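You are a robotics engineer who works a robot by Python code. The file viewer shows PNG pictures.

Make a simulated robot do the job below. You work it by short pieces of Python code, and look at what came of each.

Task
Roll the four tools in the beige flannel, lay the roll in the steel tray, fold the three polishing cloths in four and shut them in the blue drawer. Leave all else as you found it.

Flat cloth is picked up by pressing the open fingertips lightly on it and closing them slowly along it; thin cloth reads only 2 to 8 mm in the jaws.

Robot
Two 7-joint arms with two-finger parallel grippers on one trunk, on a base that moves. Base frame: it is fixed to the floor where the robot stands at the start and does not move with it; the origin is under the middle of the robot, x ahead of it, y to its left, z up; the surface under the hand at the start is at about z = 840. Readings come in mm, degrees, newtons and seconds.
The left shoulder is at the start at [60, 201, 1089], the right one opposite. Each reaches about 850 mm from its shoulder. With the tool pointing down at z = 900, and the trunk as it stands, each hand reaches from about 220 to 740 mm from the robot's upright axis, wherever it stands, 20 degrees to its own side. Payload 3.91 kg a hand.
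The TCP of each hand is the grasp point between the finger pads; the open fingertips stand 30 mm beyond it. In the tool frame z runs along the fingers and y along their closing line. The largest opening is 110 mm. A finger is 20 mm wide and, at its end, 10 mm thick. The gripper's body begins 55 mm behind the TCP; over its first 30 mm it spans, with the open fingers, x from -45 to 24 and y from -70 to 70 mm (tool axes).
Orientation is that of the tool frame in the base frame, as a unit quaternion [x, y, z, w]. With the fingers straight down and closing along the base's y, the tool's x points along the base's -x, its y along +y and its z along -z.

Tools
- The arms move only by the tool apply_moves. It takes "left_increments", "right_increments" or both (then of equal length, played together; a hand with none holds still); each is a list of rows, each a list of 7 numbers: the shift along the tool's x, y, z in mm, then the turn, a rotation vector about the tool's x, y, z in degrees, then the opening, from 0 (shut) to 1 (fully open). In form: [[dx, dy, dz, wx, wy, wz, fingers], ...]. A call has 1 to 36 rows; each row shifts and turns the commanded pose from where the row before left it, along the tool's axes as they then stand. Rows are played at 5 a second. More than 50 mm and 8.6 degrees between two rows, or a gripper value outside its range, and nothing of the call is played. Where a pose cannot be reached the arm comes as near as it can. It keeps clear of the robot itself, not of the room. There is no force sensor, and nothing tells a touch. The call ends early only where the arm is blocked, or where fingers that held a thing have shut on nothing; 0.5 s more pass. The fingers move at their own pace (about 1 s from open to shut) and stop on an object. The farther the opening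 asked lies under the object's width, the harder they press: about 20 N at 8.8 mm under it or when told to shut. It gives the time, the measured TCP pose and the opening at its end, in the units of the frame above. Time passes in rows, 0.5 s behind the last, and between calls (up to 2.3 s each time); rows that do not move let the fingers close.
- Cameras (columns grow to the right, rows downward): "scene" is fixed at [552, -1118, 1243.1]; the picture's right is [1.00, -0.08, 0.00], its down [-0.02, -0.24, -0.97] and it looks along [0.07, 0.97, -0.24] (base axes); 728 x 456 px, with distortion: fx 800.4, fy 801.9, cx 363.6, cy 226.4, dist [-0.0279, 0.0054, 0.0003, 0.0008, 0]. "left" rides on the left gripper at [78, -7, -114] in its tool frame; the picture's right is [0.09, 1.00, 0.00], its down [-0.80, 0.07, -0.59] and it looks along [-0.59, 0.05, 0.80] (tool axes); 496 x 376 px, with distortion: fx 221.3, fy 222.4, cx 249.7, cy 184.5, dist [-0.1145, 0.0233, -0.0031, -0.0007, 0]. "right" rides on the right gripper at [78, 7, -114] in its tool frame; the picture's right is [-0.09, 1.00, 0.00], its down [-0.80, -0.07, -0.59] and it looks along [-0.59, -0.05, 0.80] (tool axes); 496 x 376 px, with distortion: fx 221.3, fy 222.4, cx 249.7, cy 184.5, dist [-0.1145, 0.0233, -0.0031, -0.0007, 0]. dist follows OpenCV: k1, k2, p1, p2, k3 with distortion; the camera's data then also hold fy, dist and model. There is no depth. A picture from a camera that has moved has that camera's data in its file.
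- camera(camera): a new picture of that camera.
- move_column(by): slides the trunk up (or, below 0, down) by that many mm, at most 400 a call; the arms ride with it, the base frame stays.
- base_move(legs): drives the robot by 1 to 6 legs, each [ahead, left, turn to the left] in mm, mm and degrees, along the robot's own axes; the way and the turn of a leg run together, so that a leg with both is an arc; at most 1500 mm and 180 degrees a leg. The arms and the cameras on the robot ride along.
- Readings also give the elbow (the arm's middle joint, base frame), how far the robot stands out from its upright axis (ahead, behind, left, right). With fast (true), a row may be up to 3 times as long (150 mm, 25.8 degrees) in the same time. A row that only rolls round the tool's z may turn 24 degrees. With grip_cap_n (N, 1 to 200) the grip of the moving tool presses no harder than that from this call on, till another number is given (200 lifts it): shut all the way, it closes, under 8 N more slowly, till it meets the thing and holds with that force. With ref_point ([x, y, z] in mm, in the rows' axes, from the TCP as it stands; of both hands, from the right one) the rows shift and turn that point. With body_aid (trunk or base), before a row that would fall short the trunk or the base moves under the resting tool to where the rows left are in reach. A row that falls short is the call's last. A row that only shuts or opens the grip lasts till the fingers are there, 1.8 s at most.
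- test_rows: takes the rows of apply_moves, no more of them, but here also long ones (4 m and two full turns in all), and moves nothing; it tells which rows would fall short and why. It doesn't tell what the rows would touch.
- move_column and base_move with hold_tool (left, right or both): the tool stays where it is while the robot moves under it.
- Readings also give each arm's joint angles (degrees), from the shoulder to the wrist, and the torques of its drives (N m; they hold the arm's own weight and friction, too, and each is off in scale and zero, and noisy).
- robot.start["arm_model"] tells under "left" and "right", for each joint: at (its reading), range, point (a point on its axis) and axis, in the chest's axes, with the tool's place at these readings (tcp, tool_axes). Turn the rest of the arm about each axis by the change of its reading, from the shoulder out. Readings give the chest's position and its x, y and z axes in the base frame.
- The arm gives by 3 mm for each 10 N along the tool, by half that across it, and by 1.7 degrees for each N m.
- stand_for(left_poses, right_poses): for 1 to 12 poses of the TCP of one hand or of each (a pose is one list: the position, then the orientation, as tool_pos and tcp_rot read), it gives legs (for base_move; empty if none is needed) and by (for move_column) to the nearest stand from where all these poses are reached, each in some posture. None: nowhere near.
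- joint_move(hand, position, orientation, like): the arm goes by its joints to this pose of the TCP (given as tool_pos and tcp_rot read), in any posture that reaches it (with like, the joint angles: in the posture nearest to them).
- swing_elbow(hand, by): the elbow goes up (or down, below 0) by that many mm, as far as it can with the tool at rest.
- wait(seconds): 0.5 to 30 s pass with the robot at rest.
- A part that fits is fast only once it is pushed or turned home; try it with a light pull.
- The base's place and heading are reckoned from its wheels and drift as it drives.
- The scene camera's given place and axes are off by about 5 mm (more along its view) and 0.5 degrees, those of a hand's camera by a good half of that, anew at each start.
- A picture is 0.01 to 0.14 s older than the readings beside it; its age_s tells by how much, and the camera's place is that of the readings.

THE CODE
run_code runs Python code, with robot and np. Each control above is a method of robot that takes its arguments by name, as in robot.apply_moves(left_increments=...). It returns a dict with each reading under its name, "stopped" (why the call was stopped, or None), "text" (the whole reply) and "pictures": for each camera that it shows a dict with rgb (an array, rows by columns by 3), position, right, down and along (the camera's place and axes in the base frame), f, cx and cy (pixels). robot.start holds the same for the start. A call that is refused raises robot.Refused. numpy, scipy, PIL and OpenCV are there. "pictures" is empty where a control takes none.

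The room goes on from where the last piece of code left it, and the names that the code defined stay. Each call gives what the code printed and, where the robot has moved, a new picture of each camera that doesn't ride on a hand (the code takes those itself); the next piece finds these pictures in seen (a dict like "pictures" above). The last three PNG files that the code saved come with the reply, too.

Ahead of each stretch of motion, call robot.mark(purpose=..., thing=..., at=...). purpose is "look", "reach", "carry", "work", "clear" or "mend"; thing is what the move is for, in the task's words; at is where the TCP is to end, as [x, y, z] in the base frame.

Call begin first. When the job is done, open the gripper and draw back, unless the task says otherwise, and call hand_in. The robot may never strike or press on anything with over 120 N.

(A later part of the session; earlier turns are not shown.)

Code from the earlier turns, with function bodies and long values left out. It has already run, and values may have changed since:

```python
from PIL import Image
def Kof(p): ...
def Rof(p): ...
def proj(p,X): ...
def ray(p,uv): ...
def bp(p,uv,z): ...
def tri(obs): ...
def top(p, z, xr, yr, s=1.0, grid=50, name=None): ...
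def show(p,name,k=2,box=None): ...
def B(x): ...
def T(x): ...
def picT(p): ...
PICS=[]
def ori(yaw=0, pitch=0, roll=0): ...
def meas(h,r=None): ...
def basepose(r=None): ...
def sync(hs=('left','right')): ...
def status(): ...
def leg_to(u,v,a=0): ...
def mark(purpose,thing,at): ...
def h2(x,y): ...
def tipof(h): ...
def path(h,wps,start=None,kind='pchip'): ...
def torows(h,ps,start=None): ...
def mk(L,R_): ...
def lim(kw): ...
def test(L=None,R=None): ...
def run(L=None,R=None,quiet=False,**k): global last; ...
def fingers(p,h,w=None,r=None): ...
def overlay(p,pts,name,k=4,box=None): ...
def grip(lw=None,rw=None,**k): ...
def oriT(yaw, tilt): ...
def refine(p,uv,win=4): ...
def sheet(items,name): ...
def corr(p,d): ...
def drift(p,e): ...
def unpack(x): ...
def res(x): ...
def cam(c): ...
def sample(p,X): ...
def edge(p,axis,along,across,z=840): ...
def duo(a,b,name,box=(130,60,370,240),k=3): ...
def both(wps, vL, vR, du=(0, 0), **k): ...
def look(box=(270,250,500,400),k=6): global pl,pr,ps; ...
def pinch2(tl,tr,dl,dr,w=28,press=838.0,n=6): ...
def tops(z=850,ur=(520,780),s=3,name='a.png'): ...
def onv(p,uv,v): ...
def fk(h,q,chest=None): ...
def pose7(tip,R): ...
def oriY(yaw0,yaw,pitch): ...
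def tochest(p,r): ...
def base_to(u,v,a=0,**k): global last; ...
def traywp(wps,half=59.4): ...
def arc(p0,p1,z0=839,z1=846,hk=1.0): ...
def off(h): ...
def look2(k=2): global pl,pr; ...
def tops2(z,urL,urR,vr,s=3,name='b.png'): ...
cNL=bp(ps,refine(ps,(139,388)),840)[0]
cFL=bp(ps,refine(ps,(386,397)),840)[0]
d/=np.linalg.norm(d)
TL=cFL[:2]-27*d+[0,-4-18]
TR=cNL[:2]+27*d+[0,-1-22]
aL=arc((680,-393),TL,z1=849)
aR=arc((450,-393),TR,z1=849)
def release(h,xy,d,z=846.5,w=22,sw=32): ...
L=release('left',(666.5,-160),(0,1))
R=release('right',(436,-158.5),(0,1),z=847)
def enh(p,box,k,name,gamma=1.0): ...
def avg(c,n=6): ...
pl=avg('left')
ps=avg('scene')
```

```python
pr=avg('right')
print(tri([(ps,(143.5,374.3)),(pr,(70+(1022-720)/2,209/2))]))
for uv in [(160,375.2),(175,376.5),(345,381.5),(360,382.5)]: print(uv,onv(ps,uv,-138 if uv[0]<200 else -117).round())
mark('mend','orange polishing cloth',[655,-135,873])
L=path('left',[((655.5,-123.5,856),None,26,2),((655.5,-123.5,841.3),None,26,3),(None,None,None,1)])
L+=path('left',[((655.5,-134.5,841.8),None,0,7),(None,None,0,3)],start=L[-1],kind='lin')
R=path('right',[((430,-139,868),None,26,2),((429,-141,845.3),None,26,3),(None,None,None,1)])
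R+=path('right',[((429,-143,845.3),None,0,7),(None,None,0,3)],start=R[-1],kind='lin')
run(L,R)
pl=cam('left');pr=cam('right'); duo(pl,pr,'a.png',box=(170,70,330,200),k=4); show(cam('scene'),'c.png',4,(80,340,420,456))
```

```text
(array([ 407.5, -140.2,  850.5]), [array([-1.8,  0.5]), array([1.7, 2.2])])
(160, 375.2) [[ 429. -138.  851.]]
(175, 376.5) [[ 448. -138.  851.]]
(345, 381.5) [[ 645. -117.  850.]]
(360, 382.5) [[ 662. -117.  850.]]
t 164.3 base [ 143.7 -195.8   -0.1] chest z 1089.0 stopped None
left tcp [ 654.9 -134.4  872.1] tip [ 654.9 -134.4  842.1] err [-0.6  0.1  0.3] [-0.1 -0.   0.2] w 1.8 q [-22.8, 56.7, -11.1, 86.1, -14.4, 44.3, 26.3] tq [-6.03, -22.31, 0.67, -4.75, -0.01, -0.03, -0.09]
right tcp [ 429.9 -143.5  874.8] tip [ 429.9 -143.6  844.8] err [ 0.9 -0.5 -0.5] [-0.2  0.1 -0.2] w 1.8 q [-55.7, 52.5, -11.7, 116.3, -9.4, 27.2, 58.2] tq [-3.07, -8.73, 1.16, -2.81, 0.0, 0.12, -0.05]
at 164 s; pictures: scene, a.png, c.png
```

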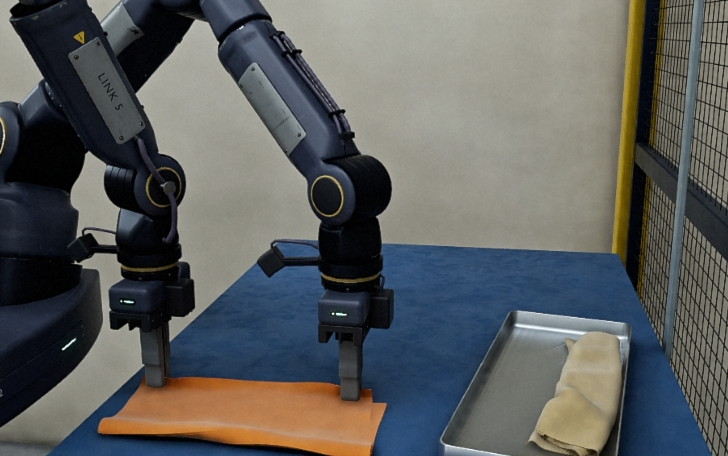

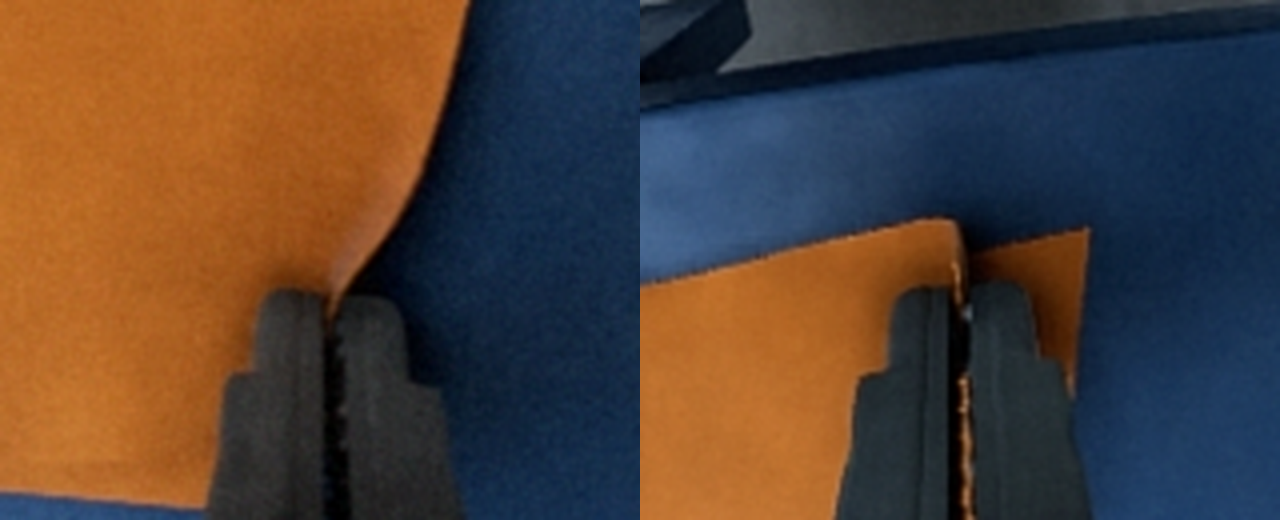

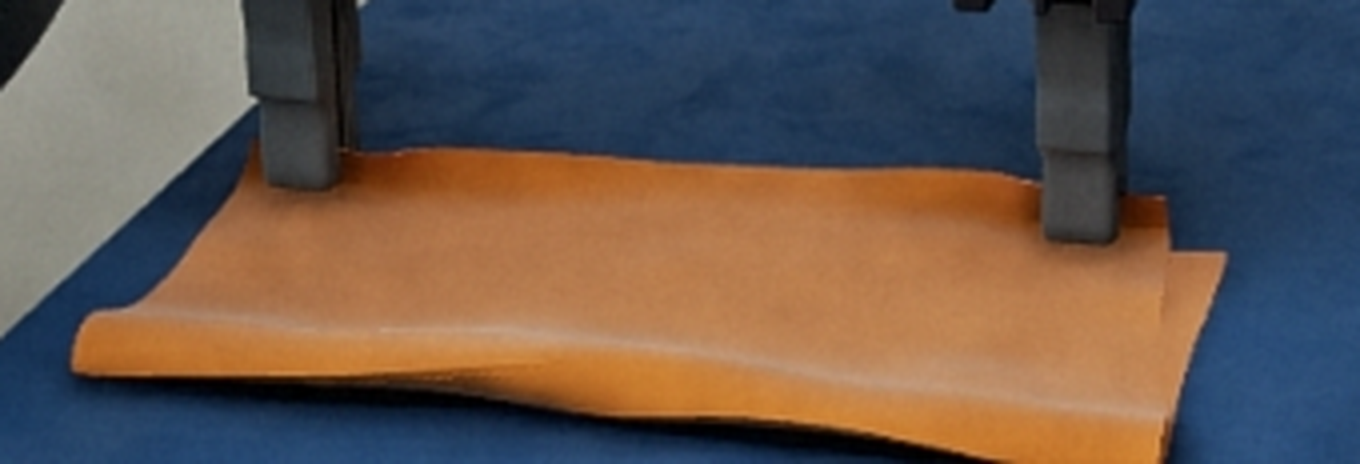

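```python
L=path('left',[((658,-150,868),None,0,2),((664,-195,910),None,0,3),((670,-240,930),None,0,3),((672.5,-225,922),None,0,2),((673.5,-196,890),None,0,3)])
R=path('right',[((431,-156,868),None,0,2),((434,-192,912),None,0,3),((436,-228,936),None,0,3),((436,-210,926),None,0,2),((436,-176,892),None,0,3)])
mark('mend','orange polishing cloth',[673,-196,920])
run(L,R)
look2(); tops2(841,(540,760),(370,590),(-320,-80)); show(cam('scene'),'c.png',4,(80,320,420,456))
```

```text
t 167.4 base [ 143.8 -195.8   -0.1] chest z 1089.0 stopped None
left tcp [ 673.3 -195.7  919.9] tip [ 673.3 -195.7  889.9] err [-0.2  0.4 -0.1] [-0.1 -0.   0.2] w 1.8 q [-28.6, 58.3, -9.7, 75.3, -12.4, 55.3, 29.9] tq [-6.57, -24.17, 0.4, -6.27, -0.11, -0.45, -0.04]
right tcp [ 436.9 -176.5  921.5] tip [ 436.9 -176.6  891.5] err [ 0.9 -0.5 -0.5] [-0.2 -0.  -0.2] w 1.8 q [-54.1, 42.0, -13.2, 119.7, -10.8, 33.5, 54.9] tq [-3.67, -7.65, 1.76, -2.54, 0.29, 0.46, 0.01]
at 167 s; pictures: scene, a.png, b.png, c.png
```

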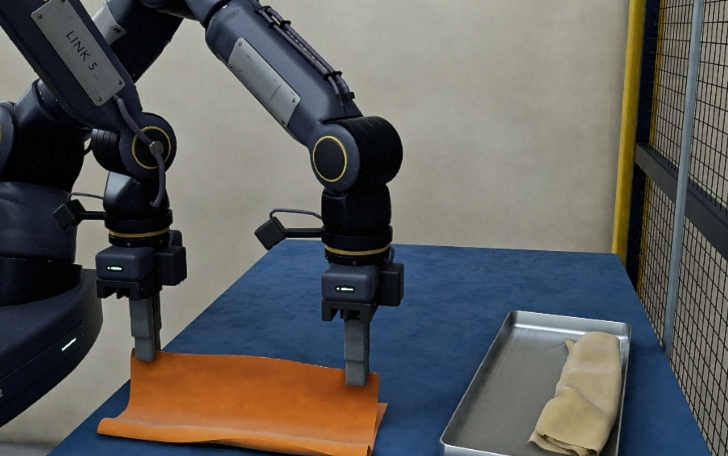

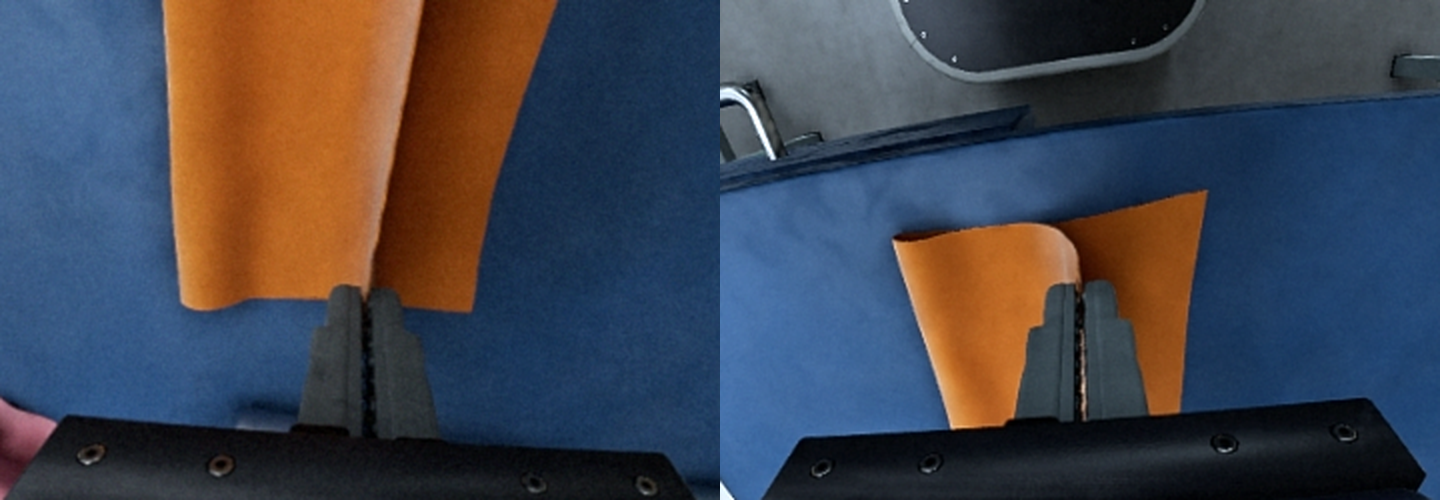

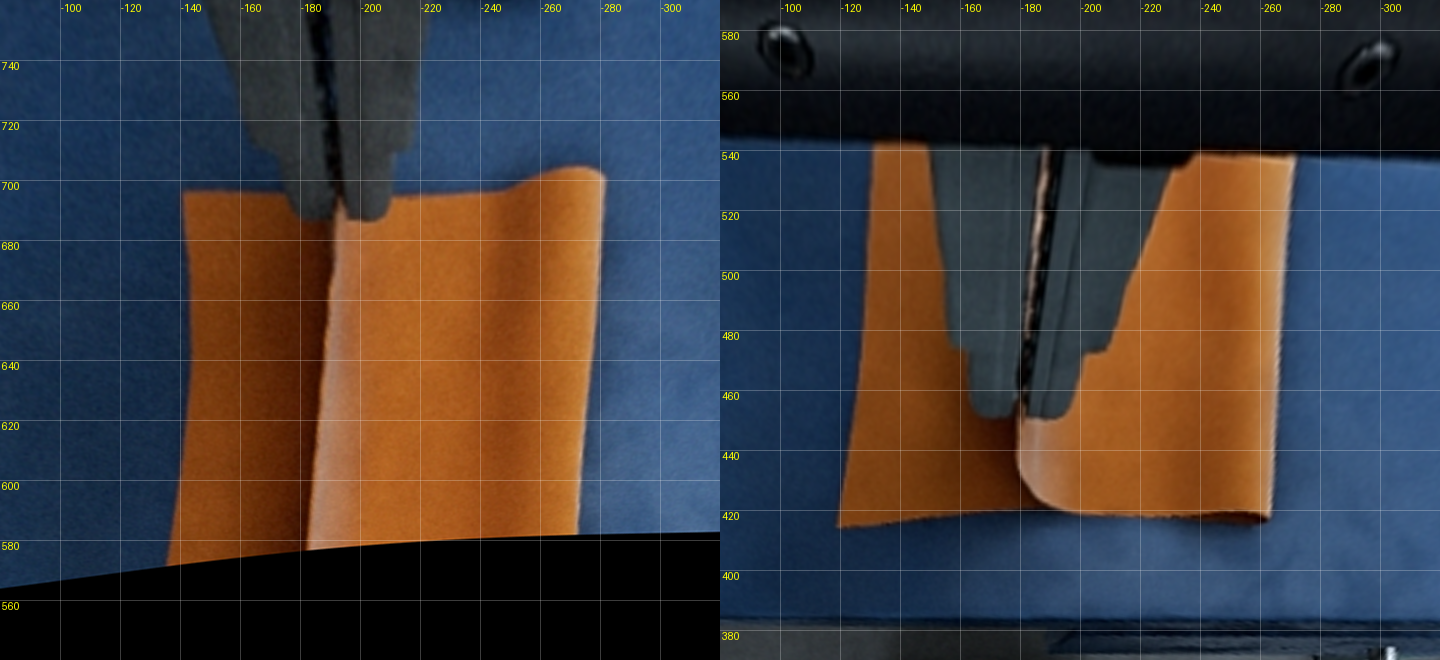

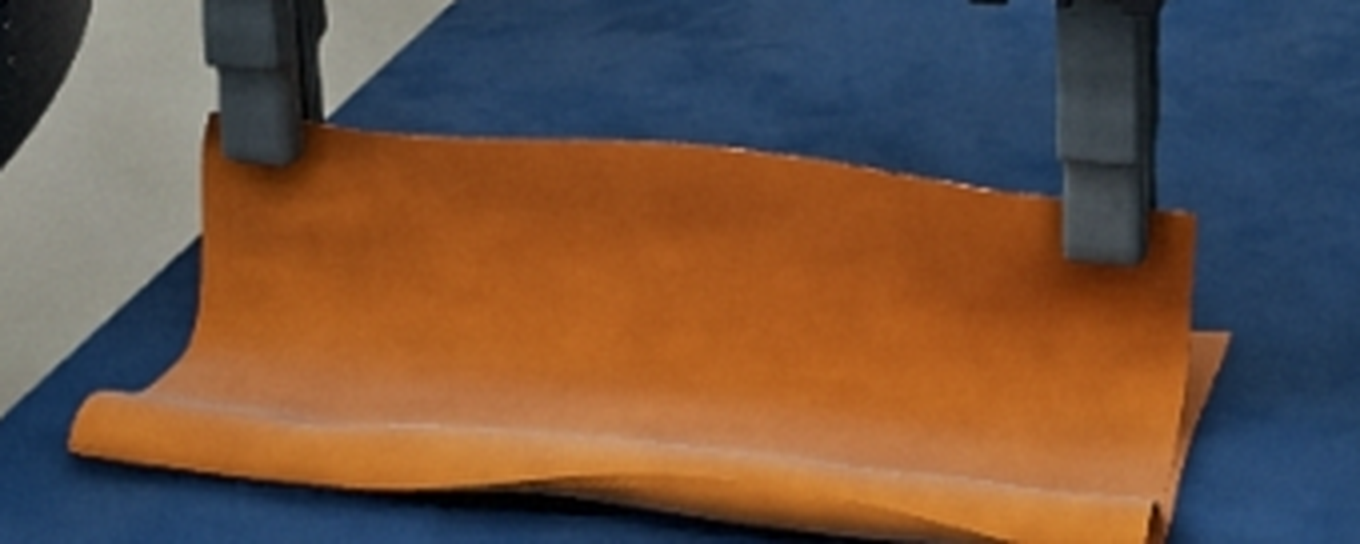

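```python
def laydown(h,xy,d,z=845,w=18,sw=24,n=4):
    xy=np.array(xy,float); d=np.array(d,float)
    return path(h,[((*(xy-d*9),z+12),None,0,n),((*xy,z+1),None,0,2),((*xy,z),None,w,3),((*xy,z),None,w,1),((*(xy+d*sw),z),None,w,3),((*(xy+d*(sw+4)),z+30),None,w+8,2)])
L=laydown('left',(673,-163),(0,1)); R=laydown('right',(436,-142),(0,1),z=845.5)
run(L,R)
look2(); tops2(841,(540,760),(370,590),(-320,-80)); show(cam('scene'),'c.png',4,(80,320,420,456))
```

```text
t 172.2 base [ 143.8 -195.8   -0.1] chest z 1089.0 stopped None
left tcp [ 672.7 -134.7  905. ] tip [ 672.7 -134.7  875. ] err [-0.3  0.4  0. ] [-0.2 -0.   0.2] w 25.5 q [-22.9, 54.8, -10.7, 81.5, -13.6, 50.6, 24.7] tq [-6.94, -22.89, 0.63, -5.5, -0.03, 0.02, -0.03]
right tcp [ 437.2 -114.9  905.1] tip [ 437.3 -115.   875.1] err [ 1.2 -0.9 -0.4] [-0.3 -0.  -0.2] w 25.5 q [-58.1, 50.6, -11.1, 110.7, -8.0, 35.1, 59.0] tq [-3.02, -9.38, 1.02, -3.36, -0.08, 0.13, -0.05]
at 172 s; pictures: scene, a.png, b.png, c.png
```

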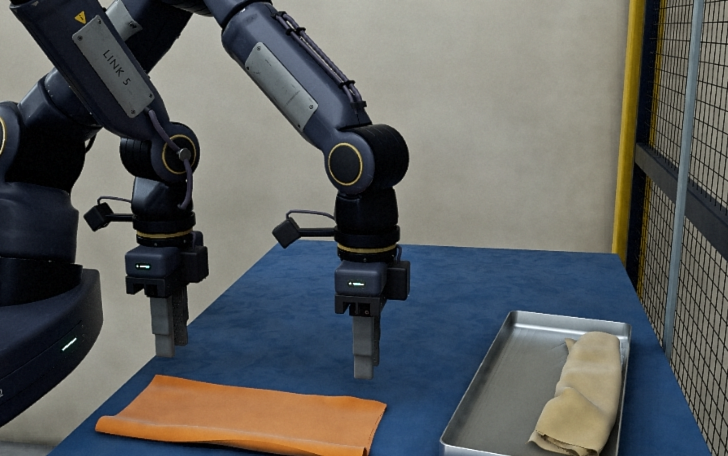

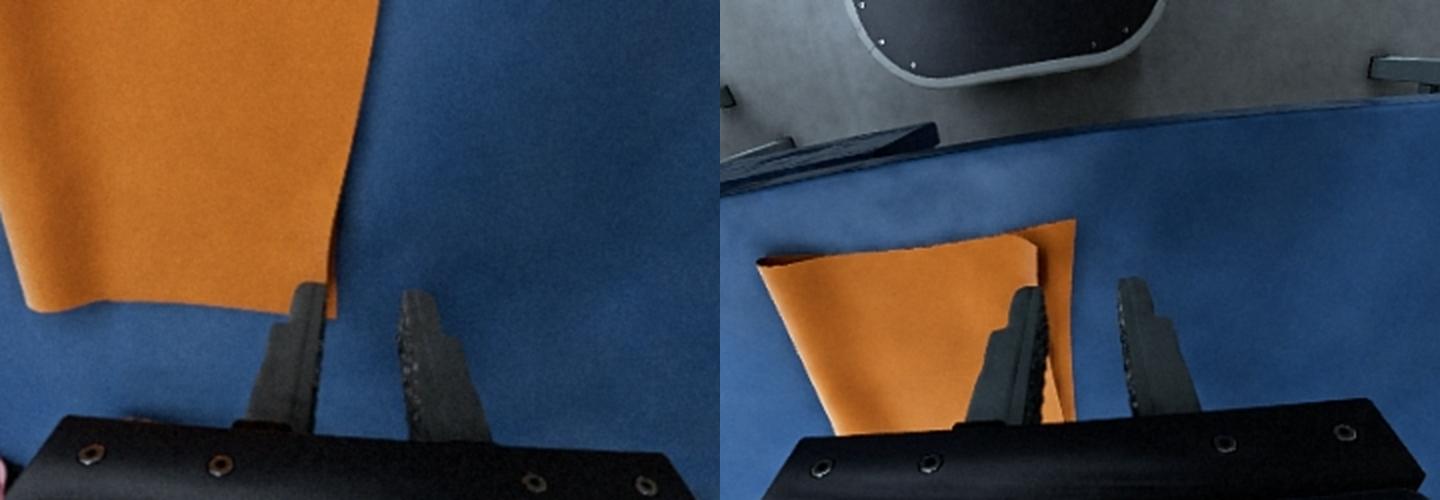

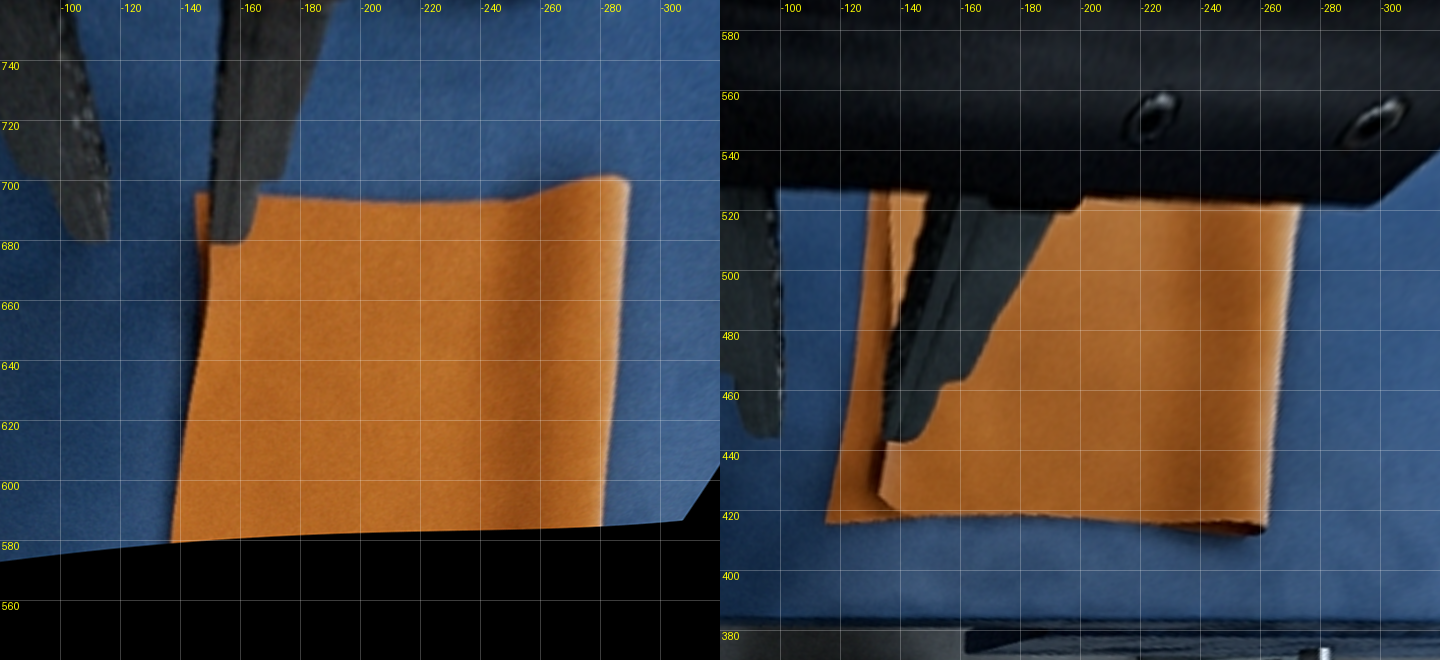

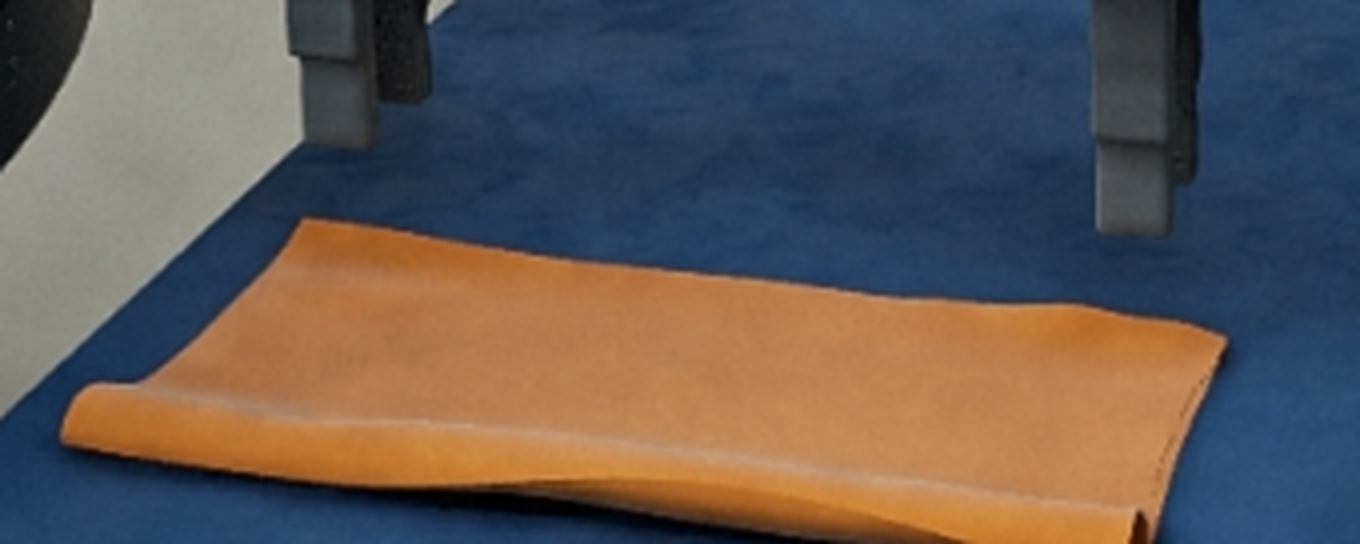

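```python
L=path('left',[((676,-135,886),ori(-20),32,3),((680,-150,888),ori(-75),32,5),((681,-160,880),ori(-90),32,5)])
R=path('right',[((462,-185,893),ori(18),32,3),((585,-285,900),ori(62),32,5),((681,-269,880),ori(90),32,5)])
L2=path('left',[((681,-160,838),None,None,2)]+[(t,None,None,n//2+1) for t,n in arc((666,-160),(448,-136))],start=L[-1])
R2=path('right',[((681,-269,838),None,None,2)]+[(t,None,None,n//2+1) for t,n in arc((666,-269),(446,-245))],start=R[-1])
r=test(L+L2,R+R2)
if 'every row' in r['text']:
    mark('reach','orange polishing cloth',[681,-160,910])
    run(L,R); look2()
    def tops3(z,ur,vl,vr,s=3,name='b.png'):
        a=top(pl,z,ur,vl,s,grid=20);b=top(pr,z,ur,vr,s,grid=20)
        I=Image.new('RGB',(a.size[0]+b.size[0],a.size[1]));I.paste(a,(0,0));I.paste(b,(a.size[0],0));I.save(name)
    tops3(841,(390,740),(-290,-80),(-330,-120))
```

```text
{'left_increments': (np.float64(30.6), np.float64(11.0), 29), 'right_increments': (np.float64(37.4), np.float64(8.8), 29)}
every row is in reach
Traceback (most recent call last):
  File "code53", line 9, in <module>
    run(L,R); look2()
    ~~~^^^^^
  File "code6", line 37, in run
    last=robot.apply_moves(**kw,**k)
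Refused: row 4 steps farther than a row can; nothing moved
at 172 s; pictures: scene
```

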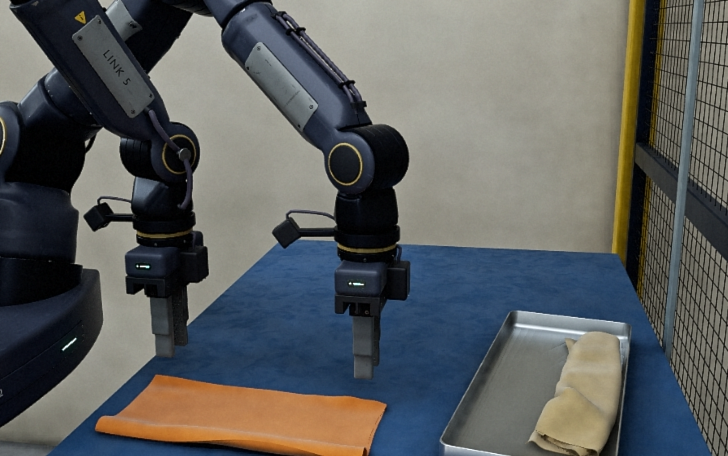

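```python
L=path('left',[((676,-135,886),ori(-24),32,3),((680,-150,888),ori(-66),32,5),((681,-160,880),ori(-90),32,5)])
R=path('right',[((462,-185,893),ori(18),32,3),((585,-285,900),ori(58),32,5),((681,-269,880),ori(90),32,5)])
def tops3(z,ur,vl,vr,s=3,name='b.png'):
    a=top(pl,z,ur,vl,s,grid=20);b=top(pr,z,ur,vr,s,grid=20)
    I=Image.new('RGB',(a.size[0]+b.size[0],a.size[1]));I.paste(a,(0,0));I.paste(b,(a.size[0],0));I.save(name)
r=test(L,R)
if 'every row' in r['text']:
    mark('reach','orange polishing cloth',[681,-160,910])
    run(L,R); look2()
    tops3(841,(390,740),(-290,-80),(-330,-120))
```

```text
{'left_increments': (np.float64(5.0), np.float64(8.4), 13), 'right_increments': (np.float64(37.4), np.float64(8.0), 13)}
every row is in reach
t 175.4 base [ 143.7 -195.8   -0.1] chest z 1089.0 stopped None
left tcp [ 680.1 -160.6  910.3] tip [ 680.  -160.5  880.3] err [-0.9 -0.6  0.3] [0.1 0.2 0.1] w 31.5 q [-13.3, 57.0, 9.3, 77.2, -32.3, 57.7, -50.6] tq [-6.62, -24.76, 2.01, -5.18, 0.06, -0.03, -0.02]
right tcp [ 681.6 -270.3  910.1] tip [ 681.7 -270.2  880.1] err [ 0.6 -1.3  0.1] [ 0.1 -0.2  0.2] w 31.5 q [-9.8, 54.4, 8.8, 80.0, -32.6, 55.9, -54.2] tq [-6.83, -12.47, 2.9, -4.47, -0.06, 0.01, 0.0]
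at 175 s; pictures: scene, a.png, b.png
```

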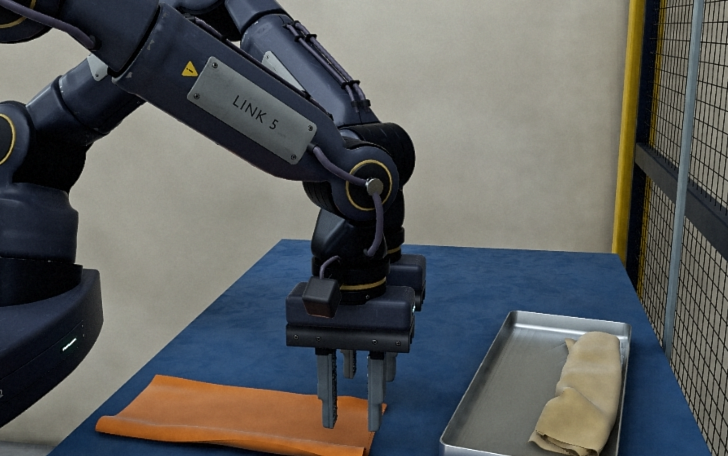

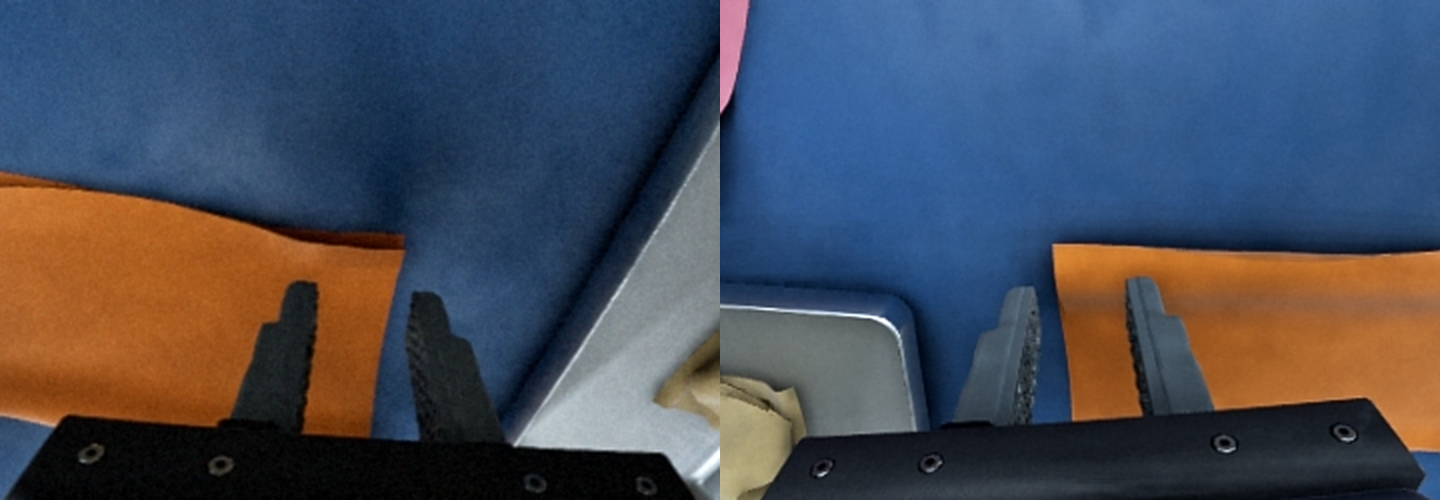

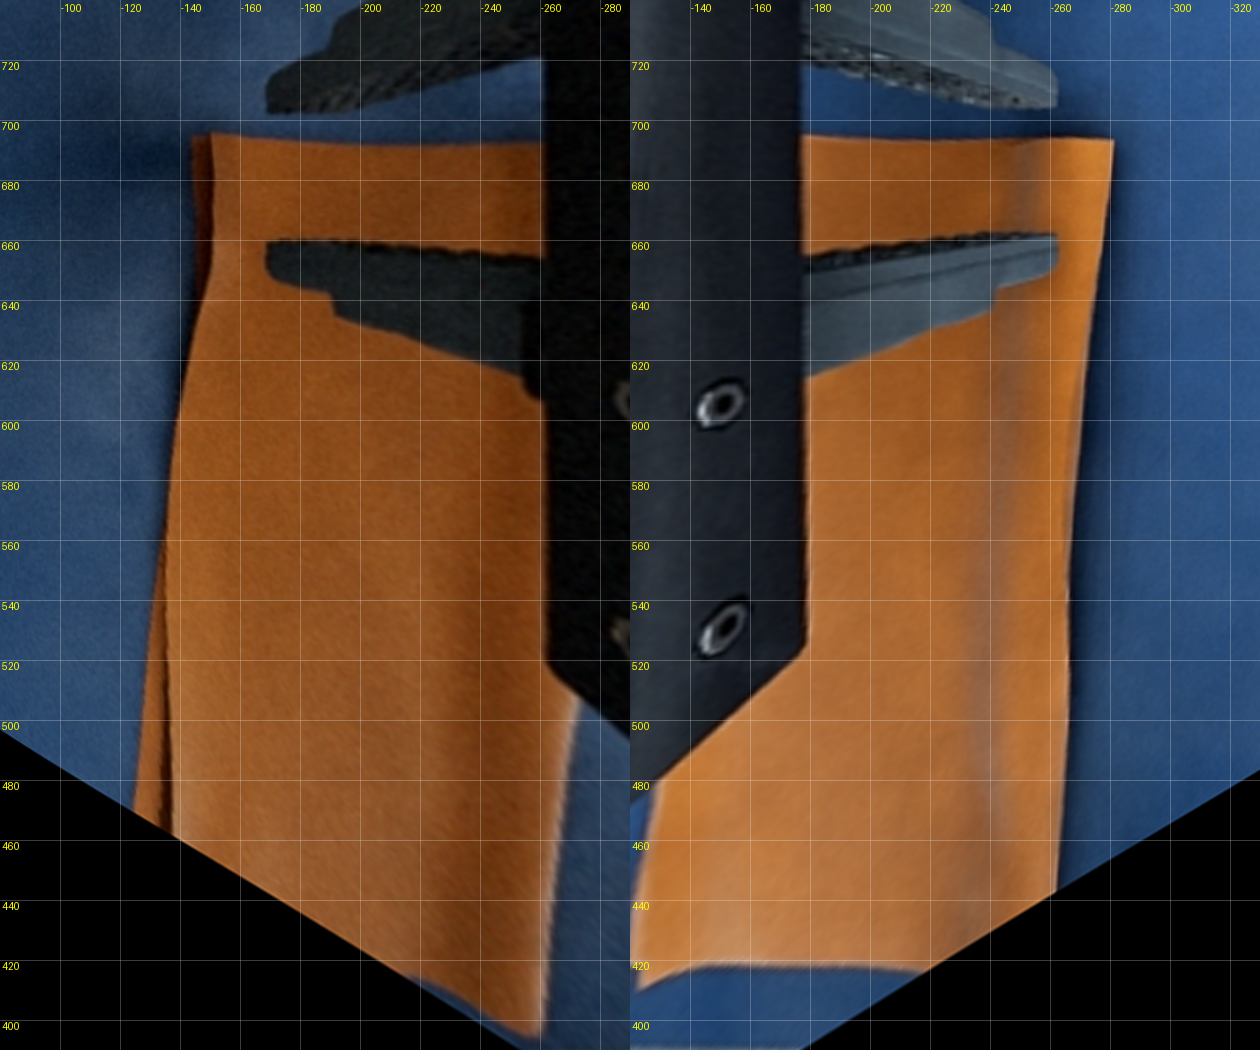

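```python
tl=np.array([694.5-14,-160])+off('left'); tr=np.array([693.5-14,-268.5])+off('right')
pinch2(tl,tr,(-1,0),(-1,0),w=34,n=10,press=838.3)
pl=cam('left');pr=cam('right'); duo(pl,pr,'a.png',box=(170,70,330,200),k=4); show(cam('scene'),'c.png',4,(80,320,420,456))
```

```text
t 179.0 base [ 143.8 -195.8   -0.1] chest z 1089.0 stopped None
left tcp [ 666.7 -159.9  872. ] tip [ 666.8 -159.9  842. ] err [ 0.4 -0.4  2.9] [-0.1 -0.2  0.1] w 4.2 q [-12.9, 59.3, 7.7, 81.3, -33.9, 50.9, -48.2] tq [-5.74, -19.67, 1.35, -2.62, 0.08, 0.18, -0.07]
right tcp [ 666.1 -268.2  871.5] tip [ 666.2 -268.2  841.5] err [ 2.1 -0.9  2.7] [ 0.  -0.3 -0.1] w 10.5 q [-9.9, 56.9, 7.0, 84.0, -34.3, 49.5, -51.3] tq [-5.21, -9.94, 2.35, -2.17, 0.05, 0.32, -0.04]
at 179 s; pictures: scene, a.png, c.png
```

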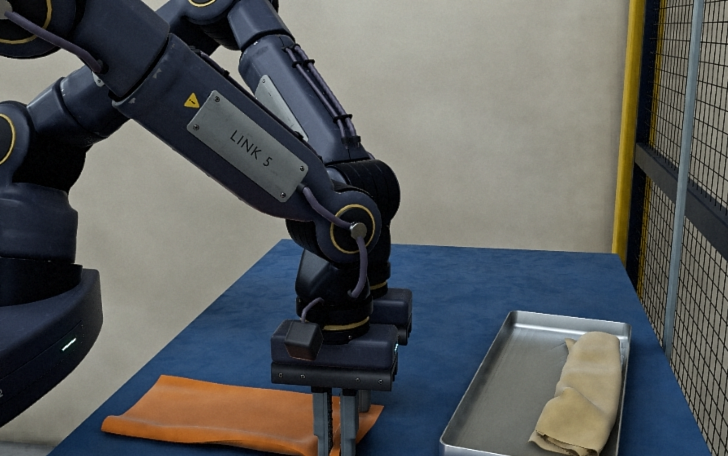

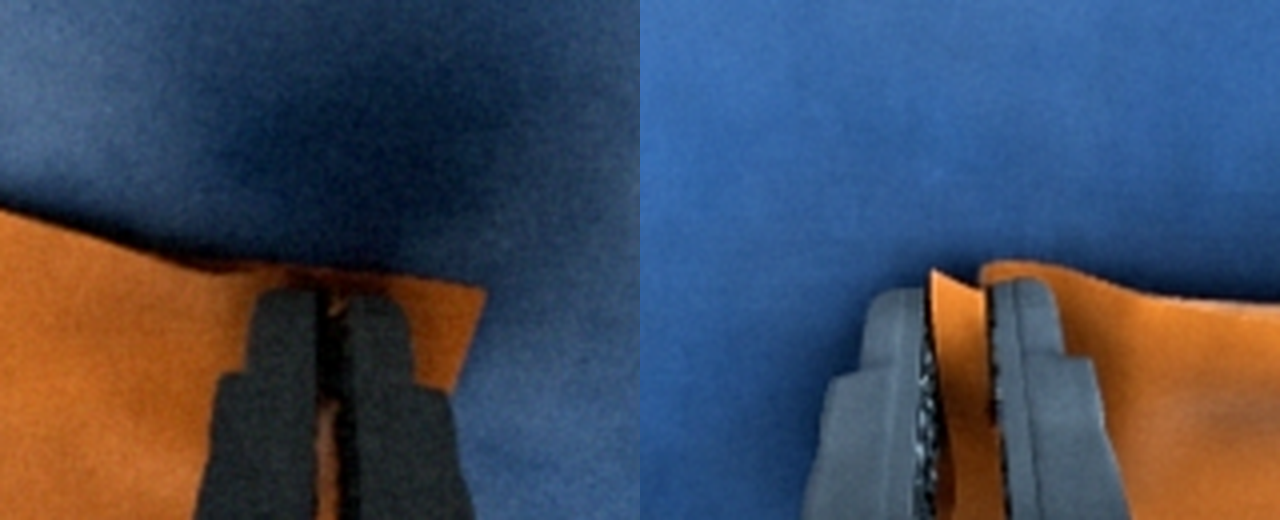

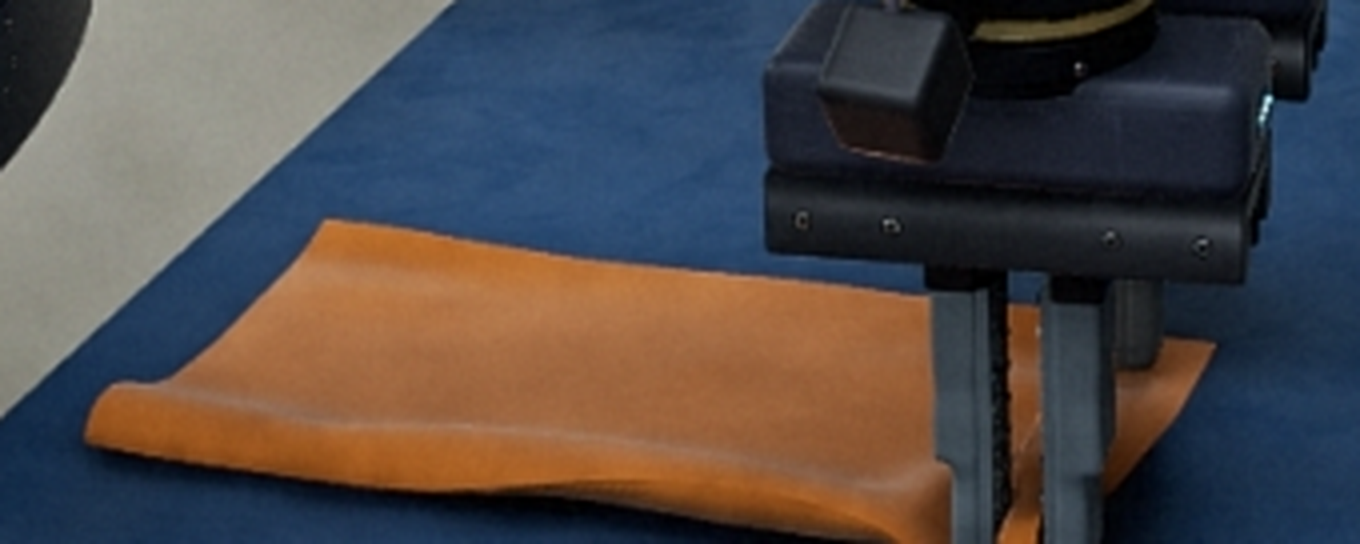

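```python
c=bp(pl,[(291.5,142.3),(283,167)],841); print(c)
o=off('left'); ui=meas('left')[0][0]-4   # inner face
e=c[:,0].mean(); w=e+4-ui; print(ui,e,w)
v=-160.0
mark('mend','orange polishing cloth',[ui+3,v,868])
L=path('left',[((ui+4,v,846),None,6,1),((ui+w/2,v,846.5),ori(-90,-2),w,4),((ui+w/2,v,838.6),ori(-90,-2),w,3),(None,None,None,1)])
L+=path('left',[((ui+2.5,v,839.0),ori(-90,-4),0,10),(None,None,0,3)],start=L[-1],kind='lin')
run(L,None)
pl=cam('left');pr=cam('right'); duo(pl,pr,'a.png',box=(170,70,330,200),k=4); show(cam('scene'),'c.png',4,(80,320,420,456))
```

```text
[[ 692.7 -146.6  841. ]
 [ 690.4 -167.1  841. ]]
662.7426689393996 691.5807474966998 32.838078557300264
t 183.5 base [ 143.8 -195.8   -0.1] chest z 1089.0 stopped None
left tcp [ 667.3 -161.   871.8] tip [ 665.2 -161.1  841.9] err [-0.  -1.   2.9] [-0.2  0.1 -0. ] w 2.2 q [-11.8, 61.2, 9.2, 77.1, -31.4, 56.4, -51.1] tq [-5.8, -20.64, 1.35, -2.68, 0.03, 0.3, -0.06]
right tcp [ 665.8 -268.1  871.5] tip [ 666.  -268.1  841.5] err [ 1.9 -0.9  2.7] [ 0.  -0.3 -0.1] w 10.5 q [-9.9, 56.9, 7.0, 84.0, -34.3, 49.5, -51.3] tq [-5.22, -9.92, 2.15, -2.48, -0.01, 0.29, -0.05]
at 184 s; pictures: scene, a.png, c.png
```

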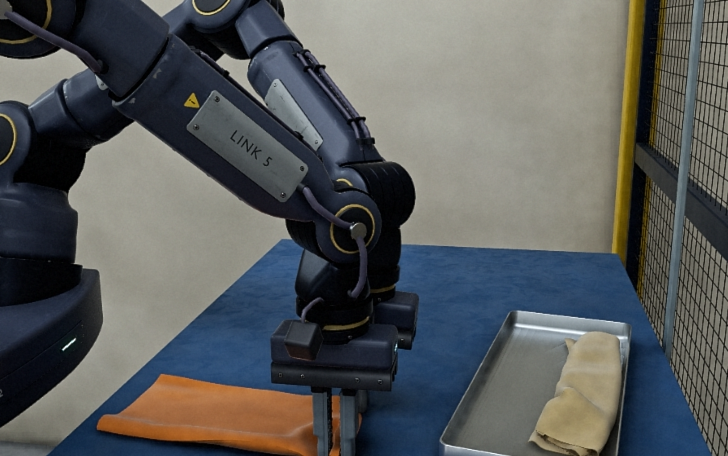

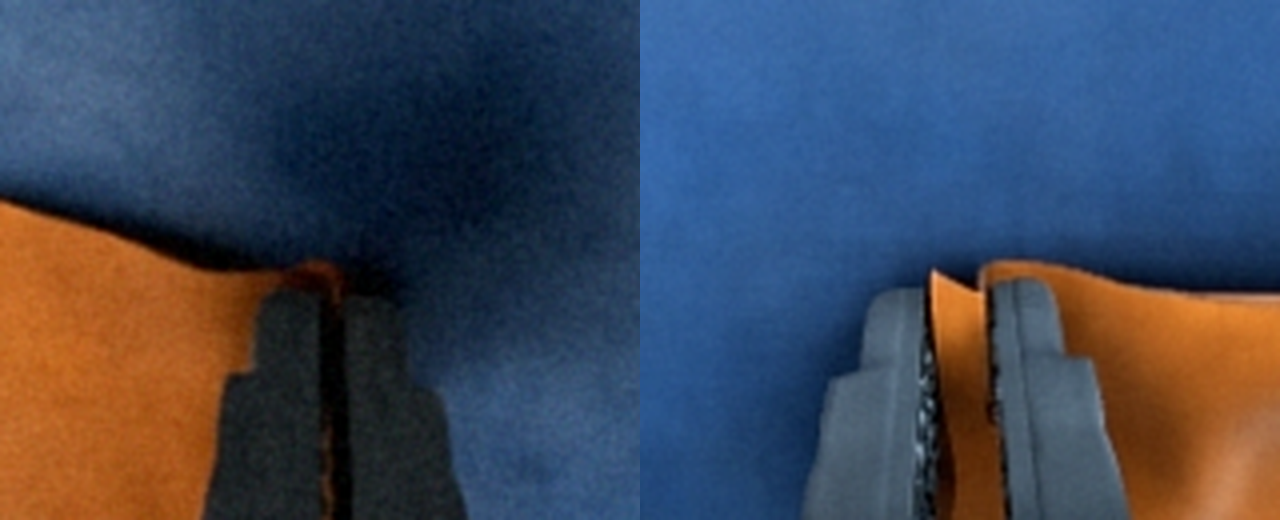

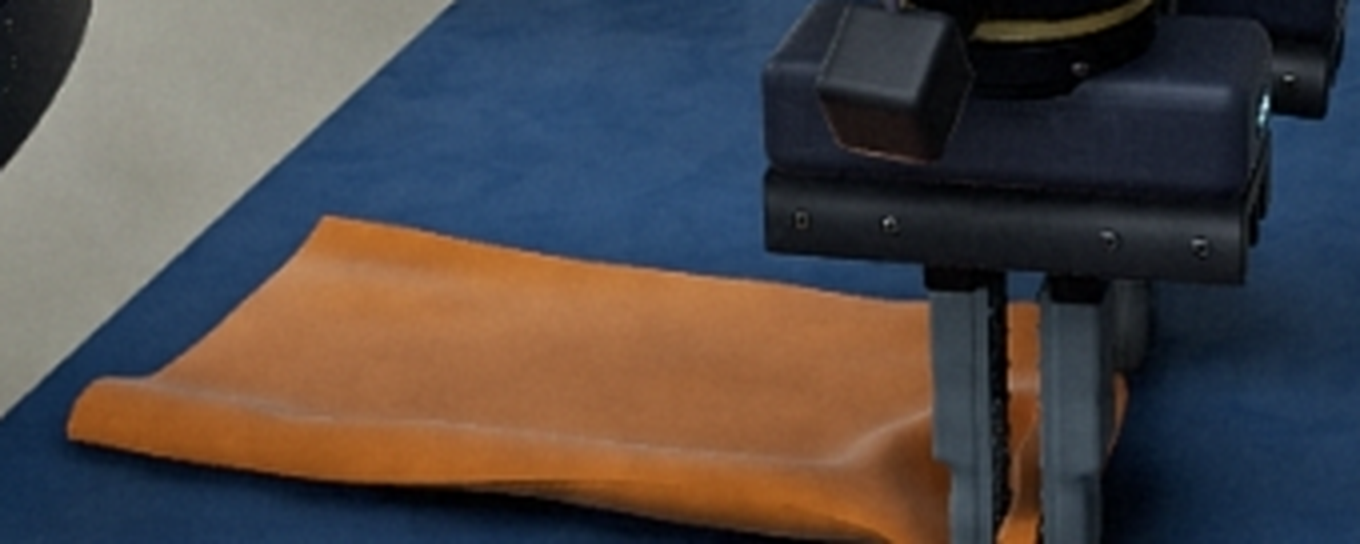

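```python
def arc2(p0,p1,stop=None):
    p0=np.array(p0,float);p1=np.array(p1,float);D=np.linalg.norm(p1-p0)
    return [((*(p0+(p1-p0)*f),842+h*D),n) for f,h,n in [(.08,.11,2),(.27,.30,3),(.5,.42,3),(.68,.345,2),(.83,.215,2)]]
tL=np.array([453,-130.]); tR=np.array([451,-238.5])
L=path('left',[(t,ori(-90,0),0,n) for t,n in arc2(tipof('left')[:2],tL)])
R=path('right',[(t,ori(90,0),0,n) for t,n in arc2(tipof('right')[:2],tR)])
r=test(L,R)
mark('work','orange polishing cloth',[453,-130,876])
run(L,R); look2(); tops3(841,(380,620),(-290,-80),(-330,-120)); show(cam('scene'),'c.png',4,(60,300,400,456))
```

```text
{'left_increments': (np.float64(21.9), np.float64(2.0), 12), 'right_increments': (np.float64(22.0), np.float64(0.0), 12)}
every row is in reach
t 186.5 base [ 143.8 -195.8   -0.1] chest z 1089.0 stopped None
left tcp [ 488.5 -135.1  918.4] tip [ 488.4 -135.2  888.4] err [-0.6  0.   0.3] [-0.2  0.1  0.2] w 2.2 q [-20.7, 36.4, 6.6, 120.8, -36.7, 38.1, -31.2] tq [-4.86, -16.42, 1.63, -3.14, 0.06, 0.17, -0.02]
right tcp [ 488.  -244.8  918.2] tip [ 488.1 -244.9  888.2] err [ 0.8 -1.4  0. ] [-0.1 -0.2 -0.1] w 10.5 q [-23.1, 37.9, 6.6, 119.5, -36.5, 38.6, -29.6] tq [-3.66, -8.13, 2.67, -3.45, 0.05, 0.3, -0.09]
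at 187 s; pictures: scene, a.png, b.png, c.png
```

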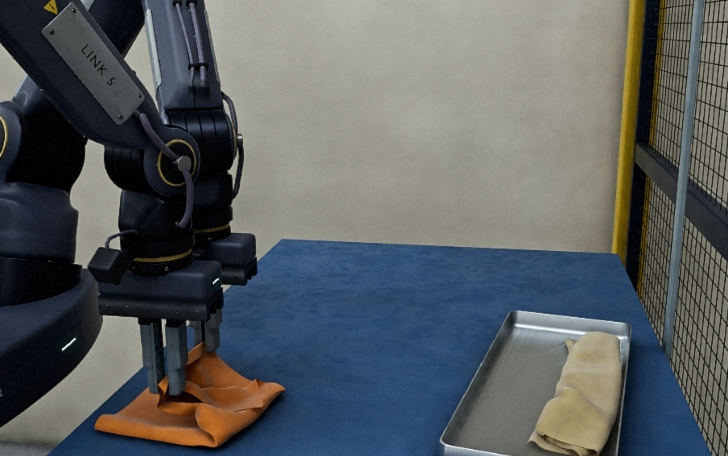

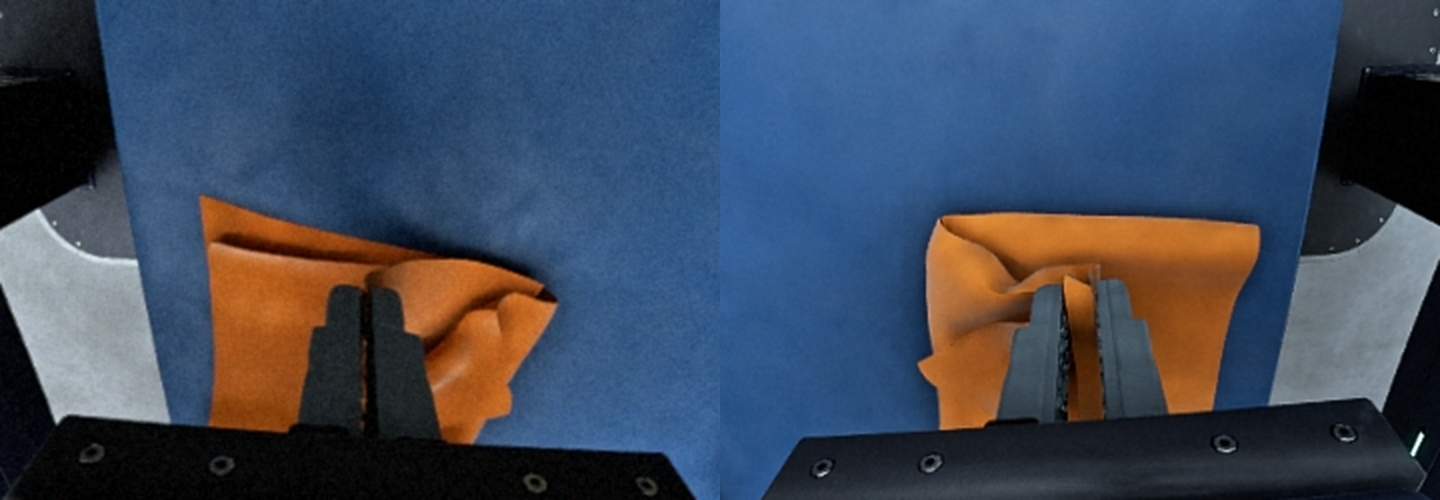

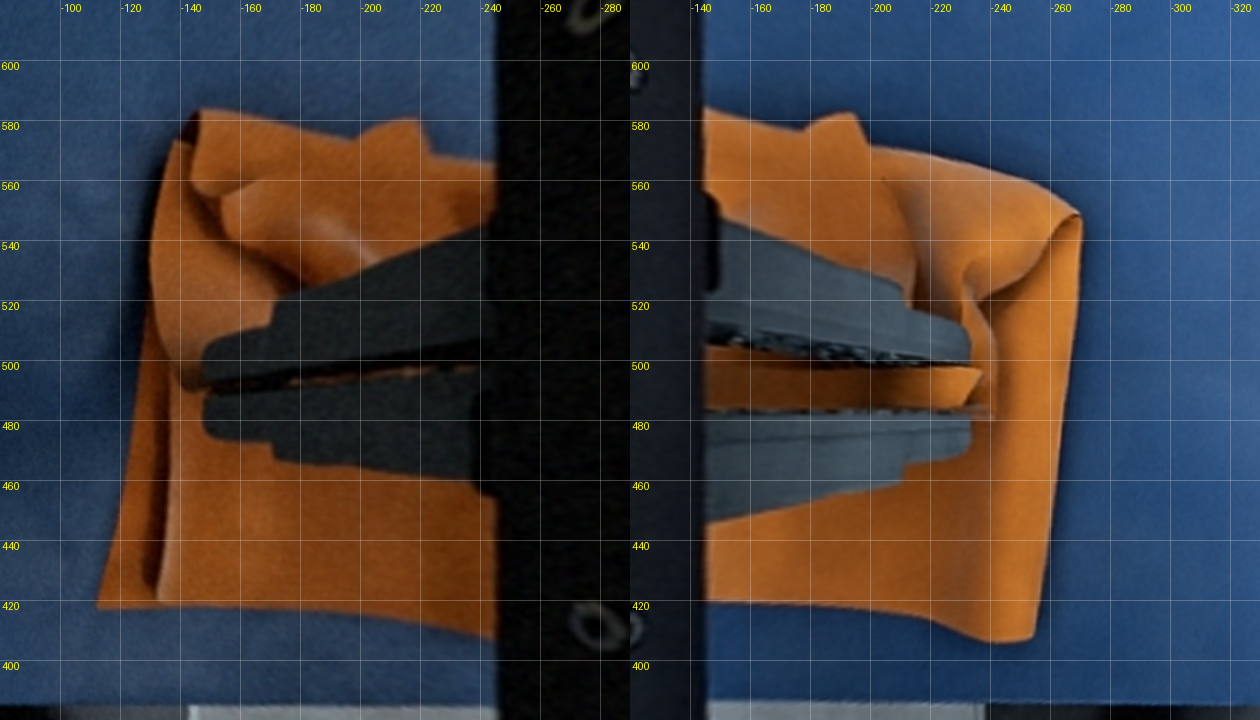

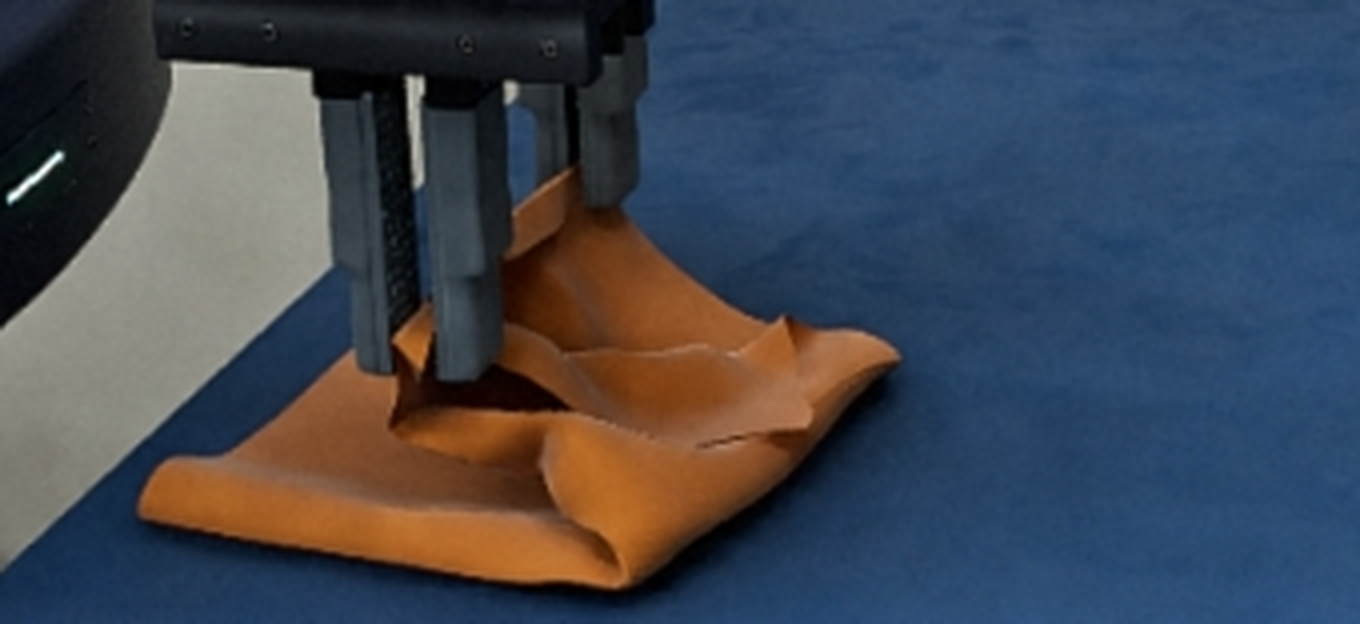

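```python
L=laydown('left',(446.5,-130),(-1,0),z=846,w=22,sw=28); R=laydown('right',(446,-238.5),(-1,0),z=848,w=26,sw=28)
run(L,R); look2(); tops3(843,(380,620),(-290,-80),(-330,-120)); show(cam('scene'),'c.png',5,(60,320,330,456))
```

```text
t 191.5 base [ 143.8 -195.8   -0.1] chest z 1089.0 stopped None
left tcp [ 414.  -130.6  906.4] tip [ 413.9 -130.6  876.4] err [-0.5 -0.6  0.4] [-0.2  0.1  0.1] w 29.5 q [-29.3, 33.9, 3.1, 134.2, -40.7, 29.0, -18.9] tq [-3.6, -12.22, 1.01, -2.7, 0.01, -0.06, -0.04]
right tcp [ 414.9 -239.8  908. ] tip [ 414.9 -239.9  878. ] err [ 0.9 -1.3 -0. ] [-0.2 -0.  -0.1] w 34.0 q [-32.4, 36.2, 4.4, 131.3, -39.0, 30.8, -17.1] tq [-3.44, -6.17, 2.05, -2.6, -0.03, 0.09, -0.01]
at 192 s; pictures: scene, a.png, b.png, c.png
```

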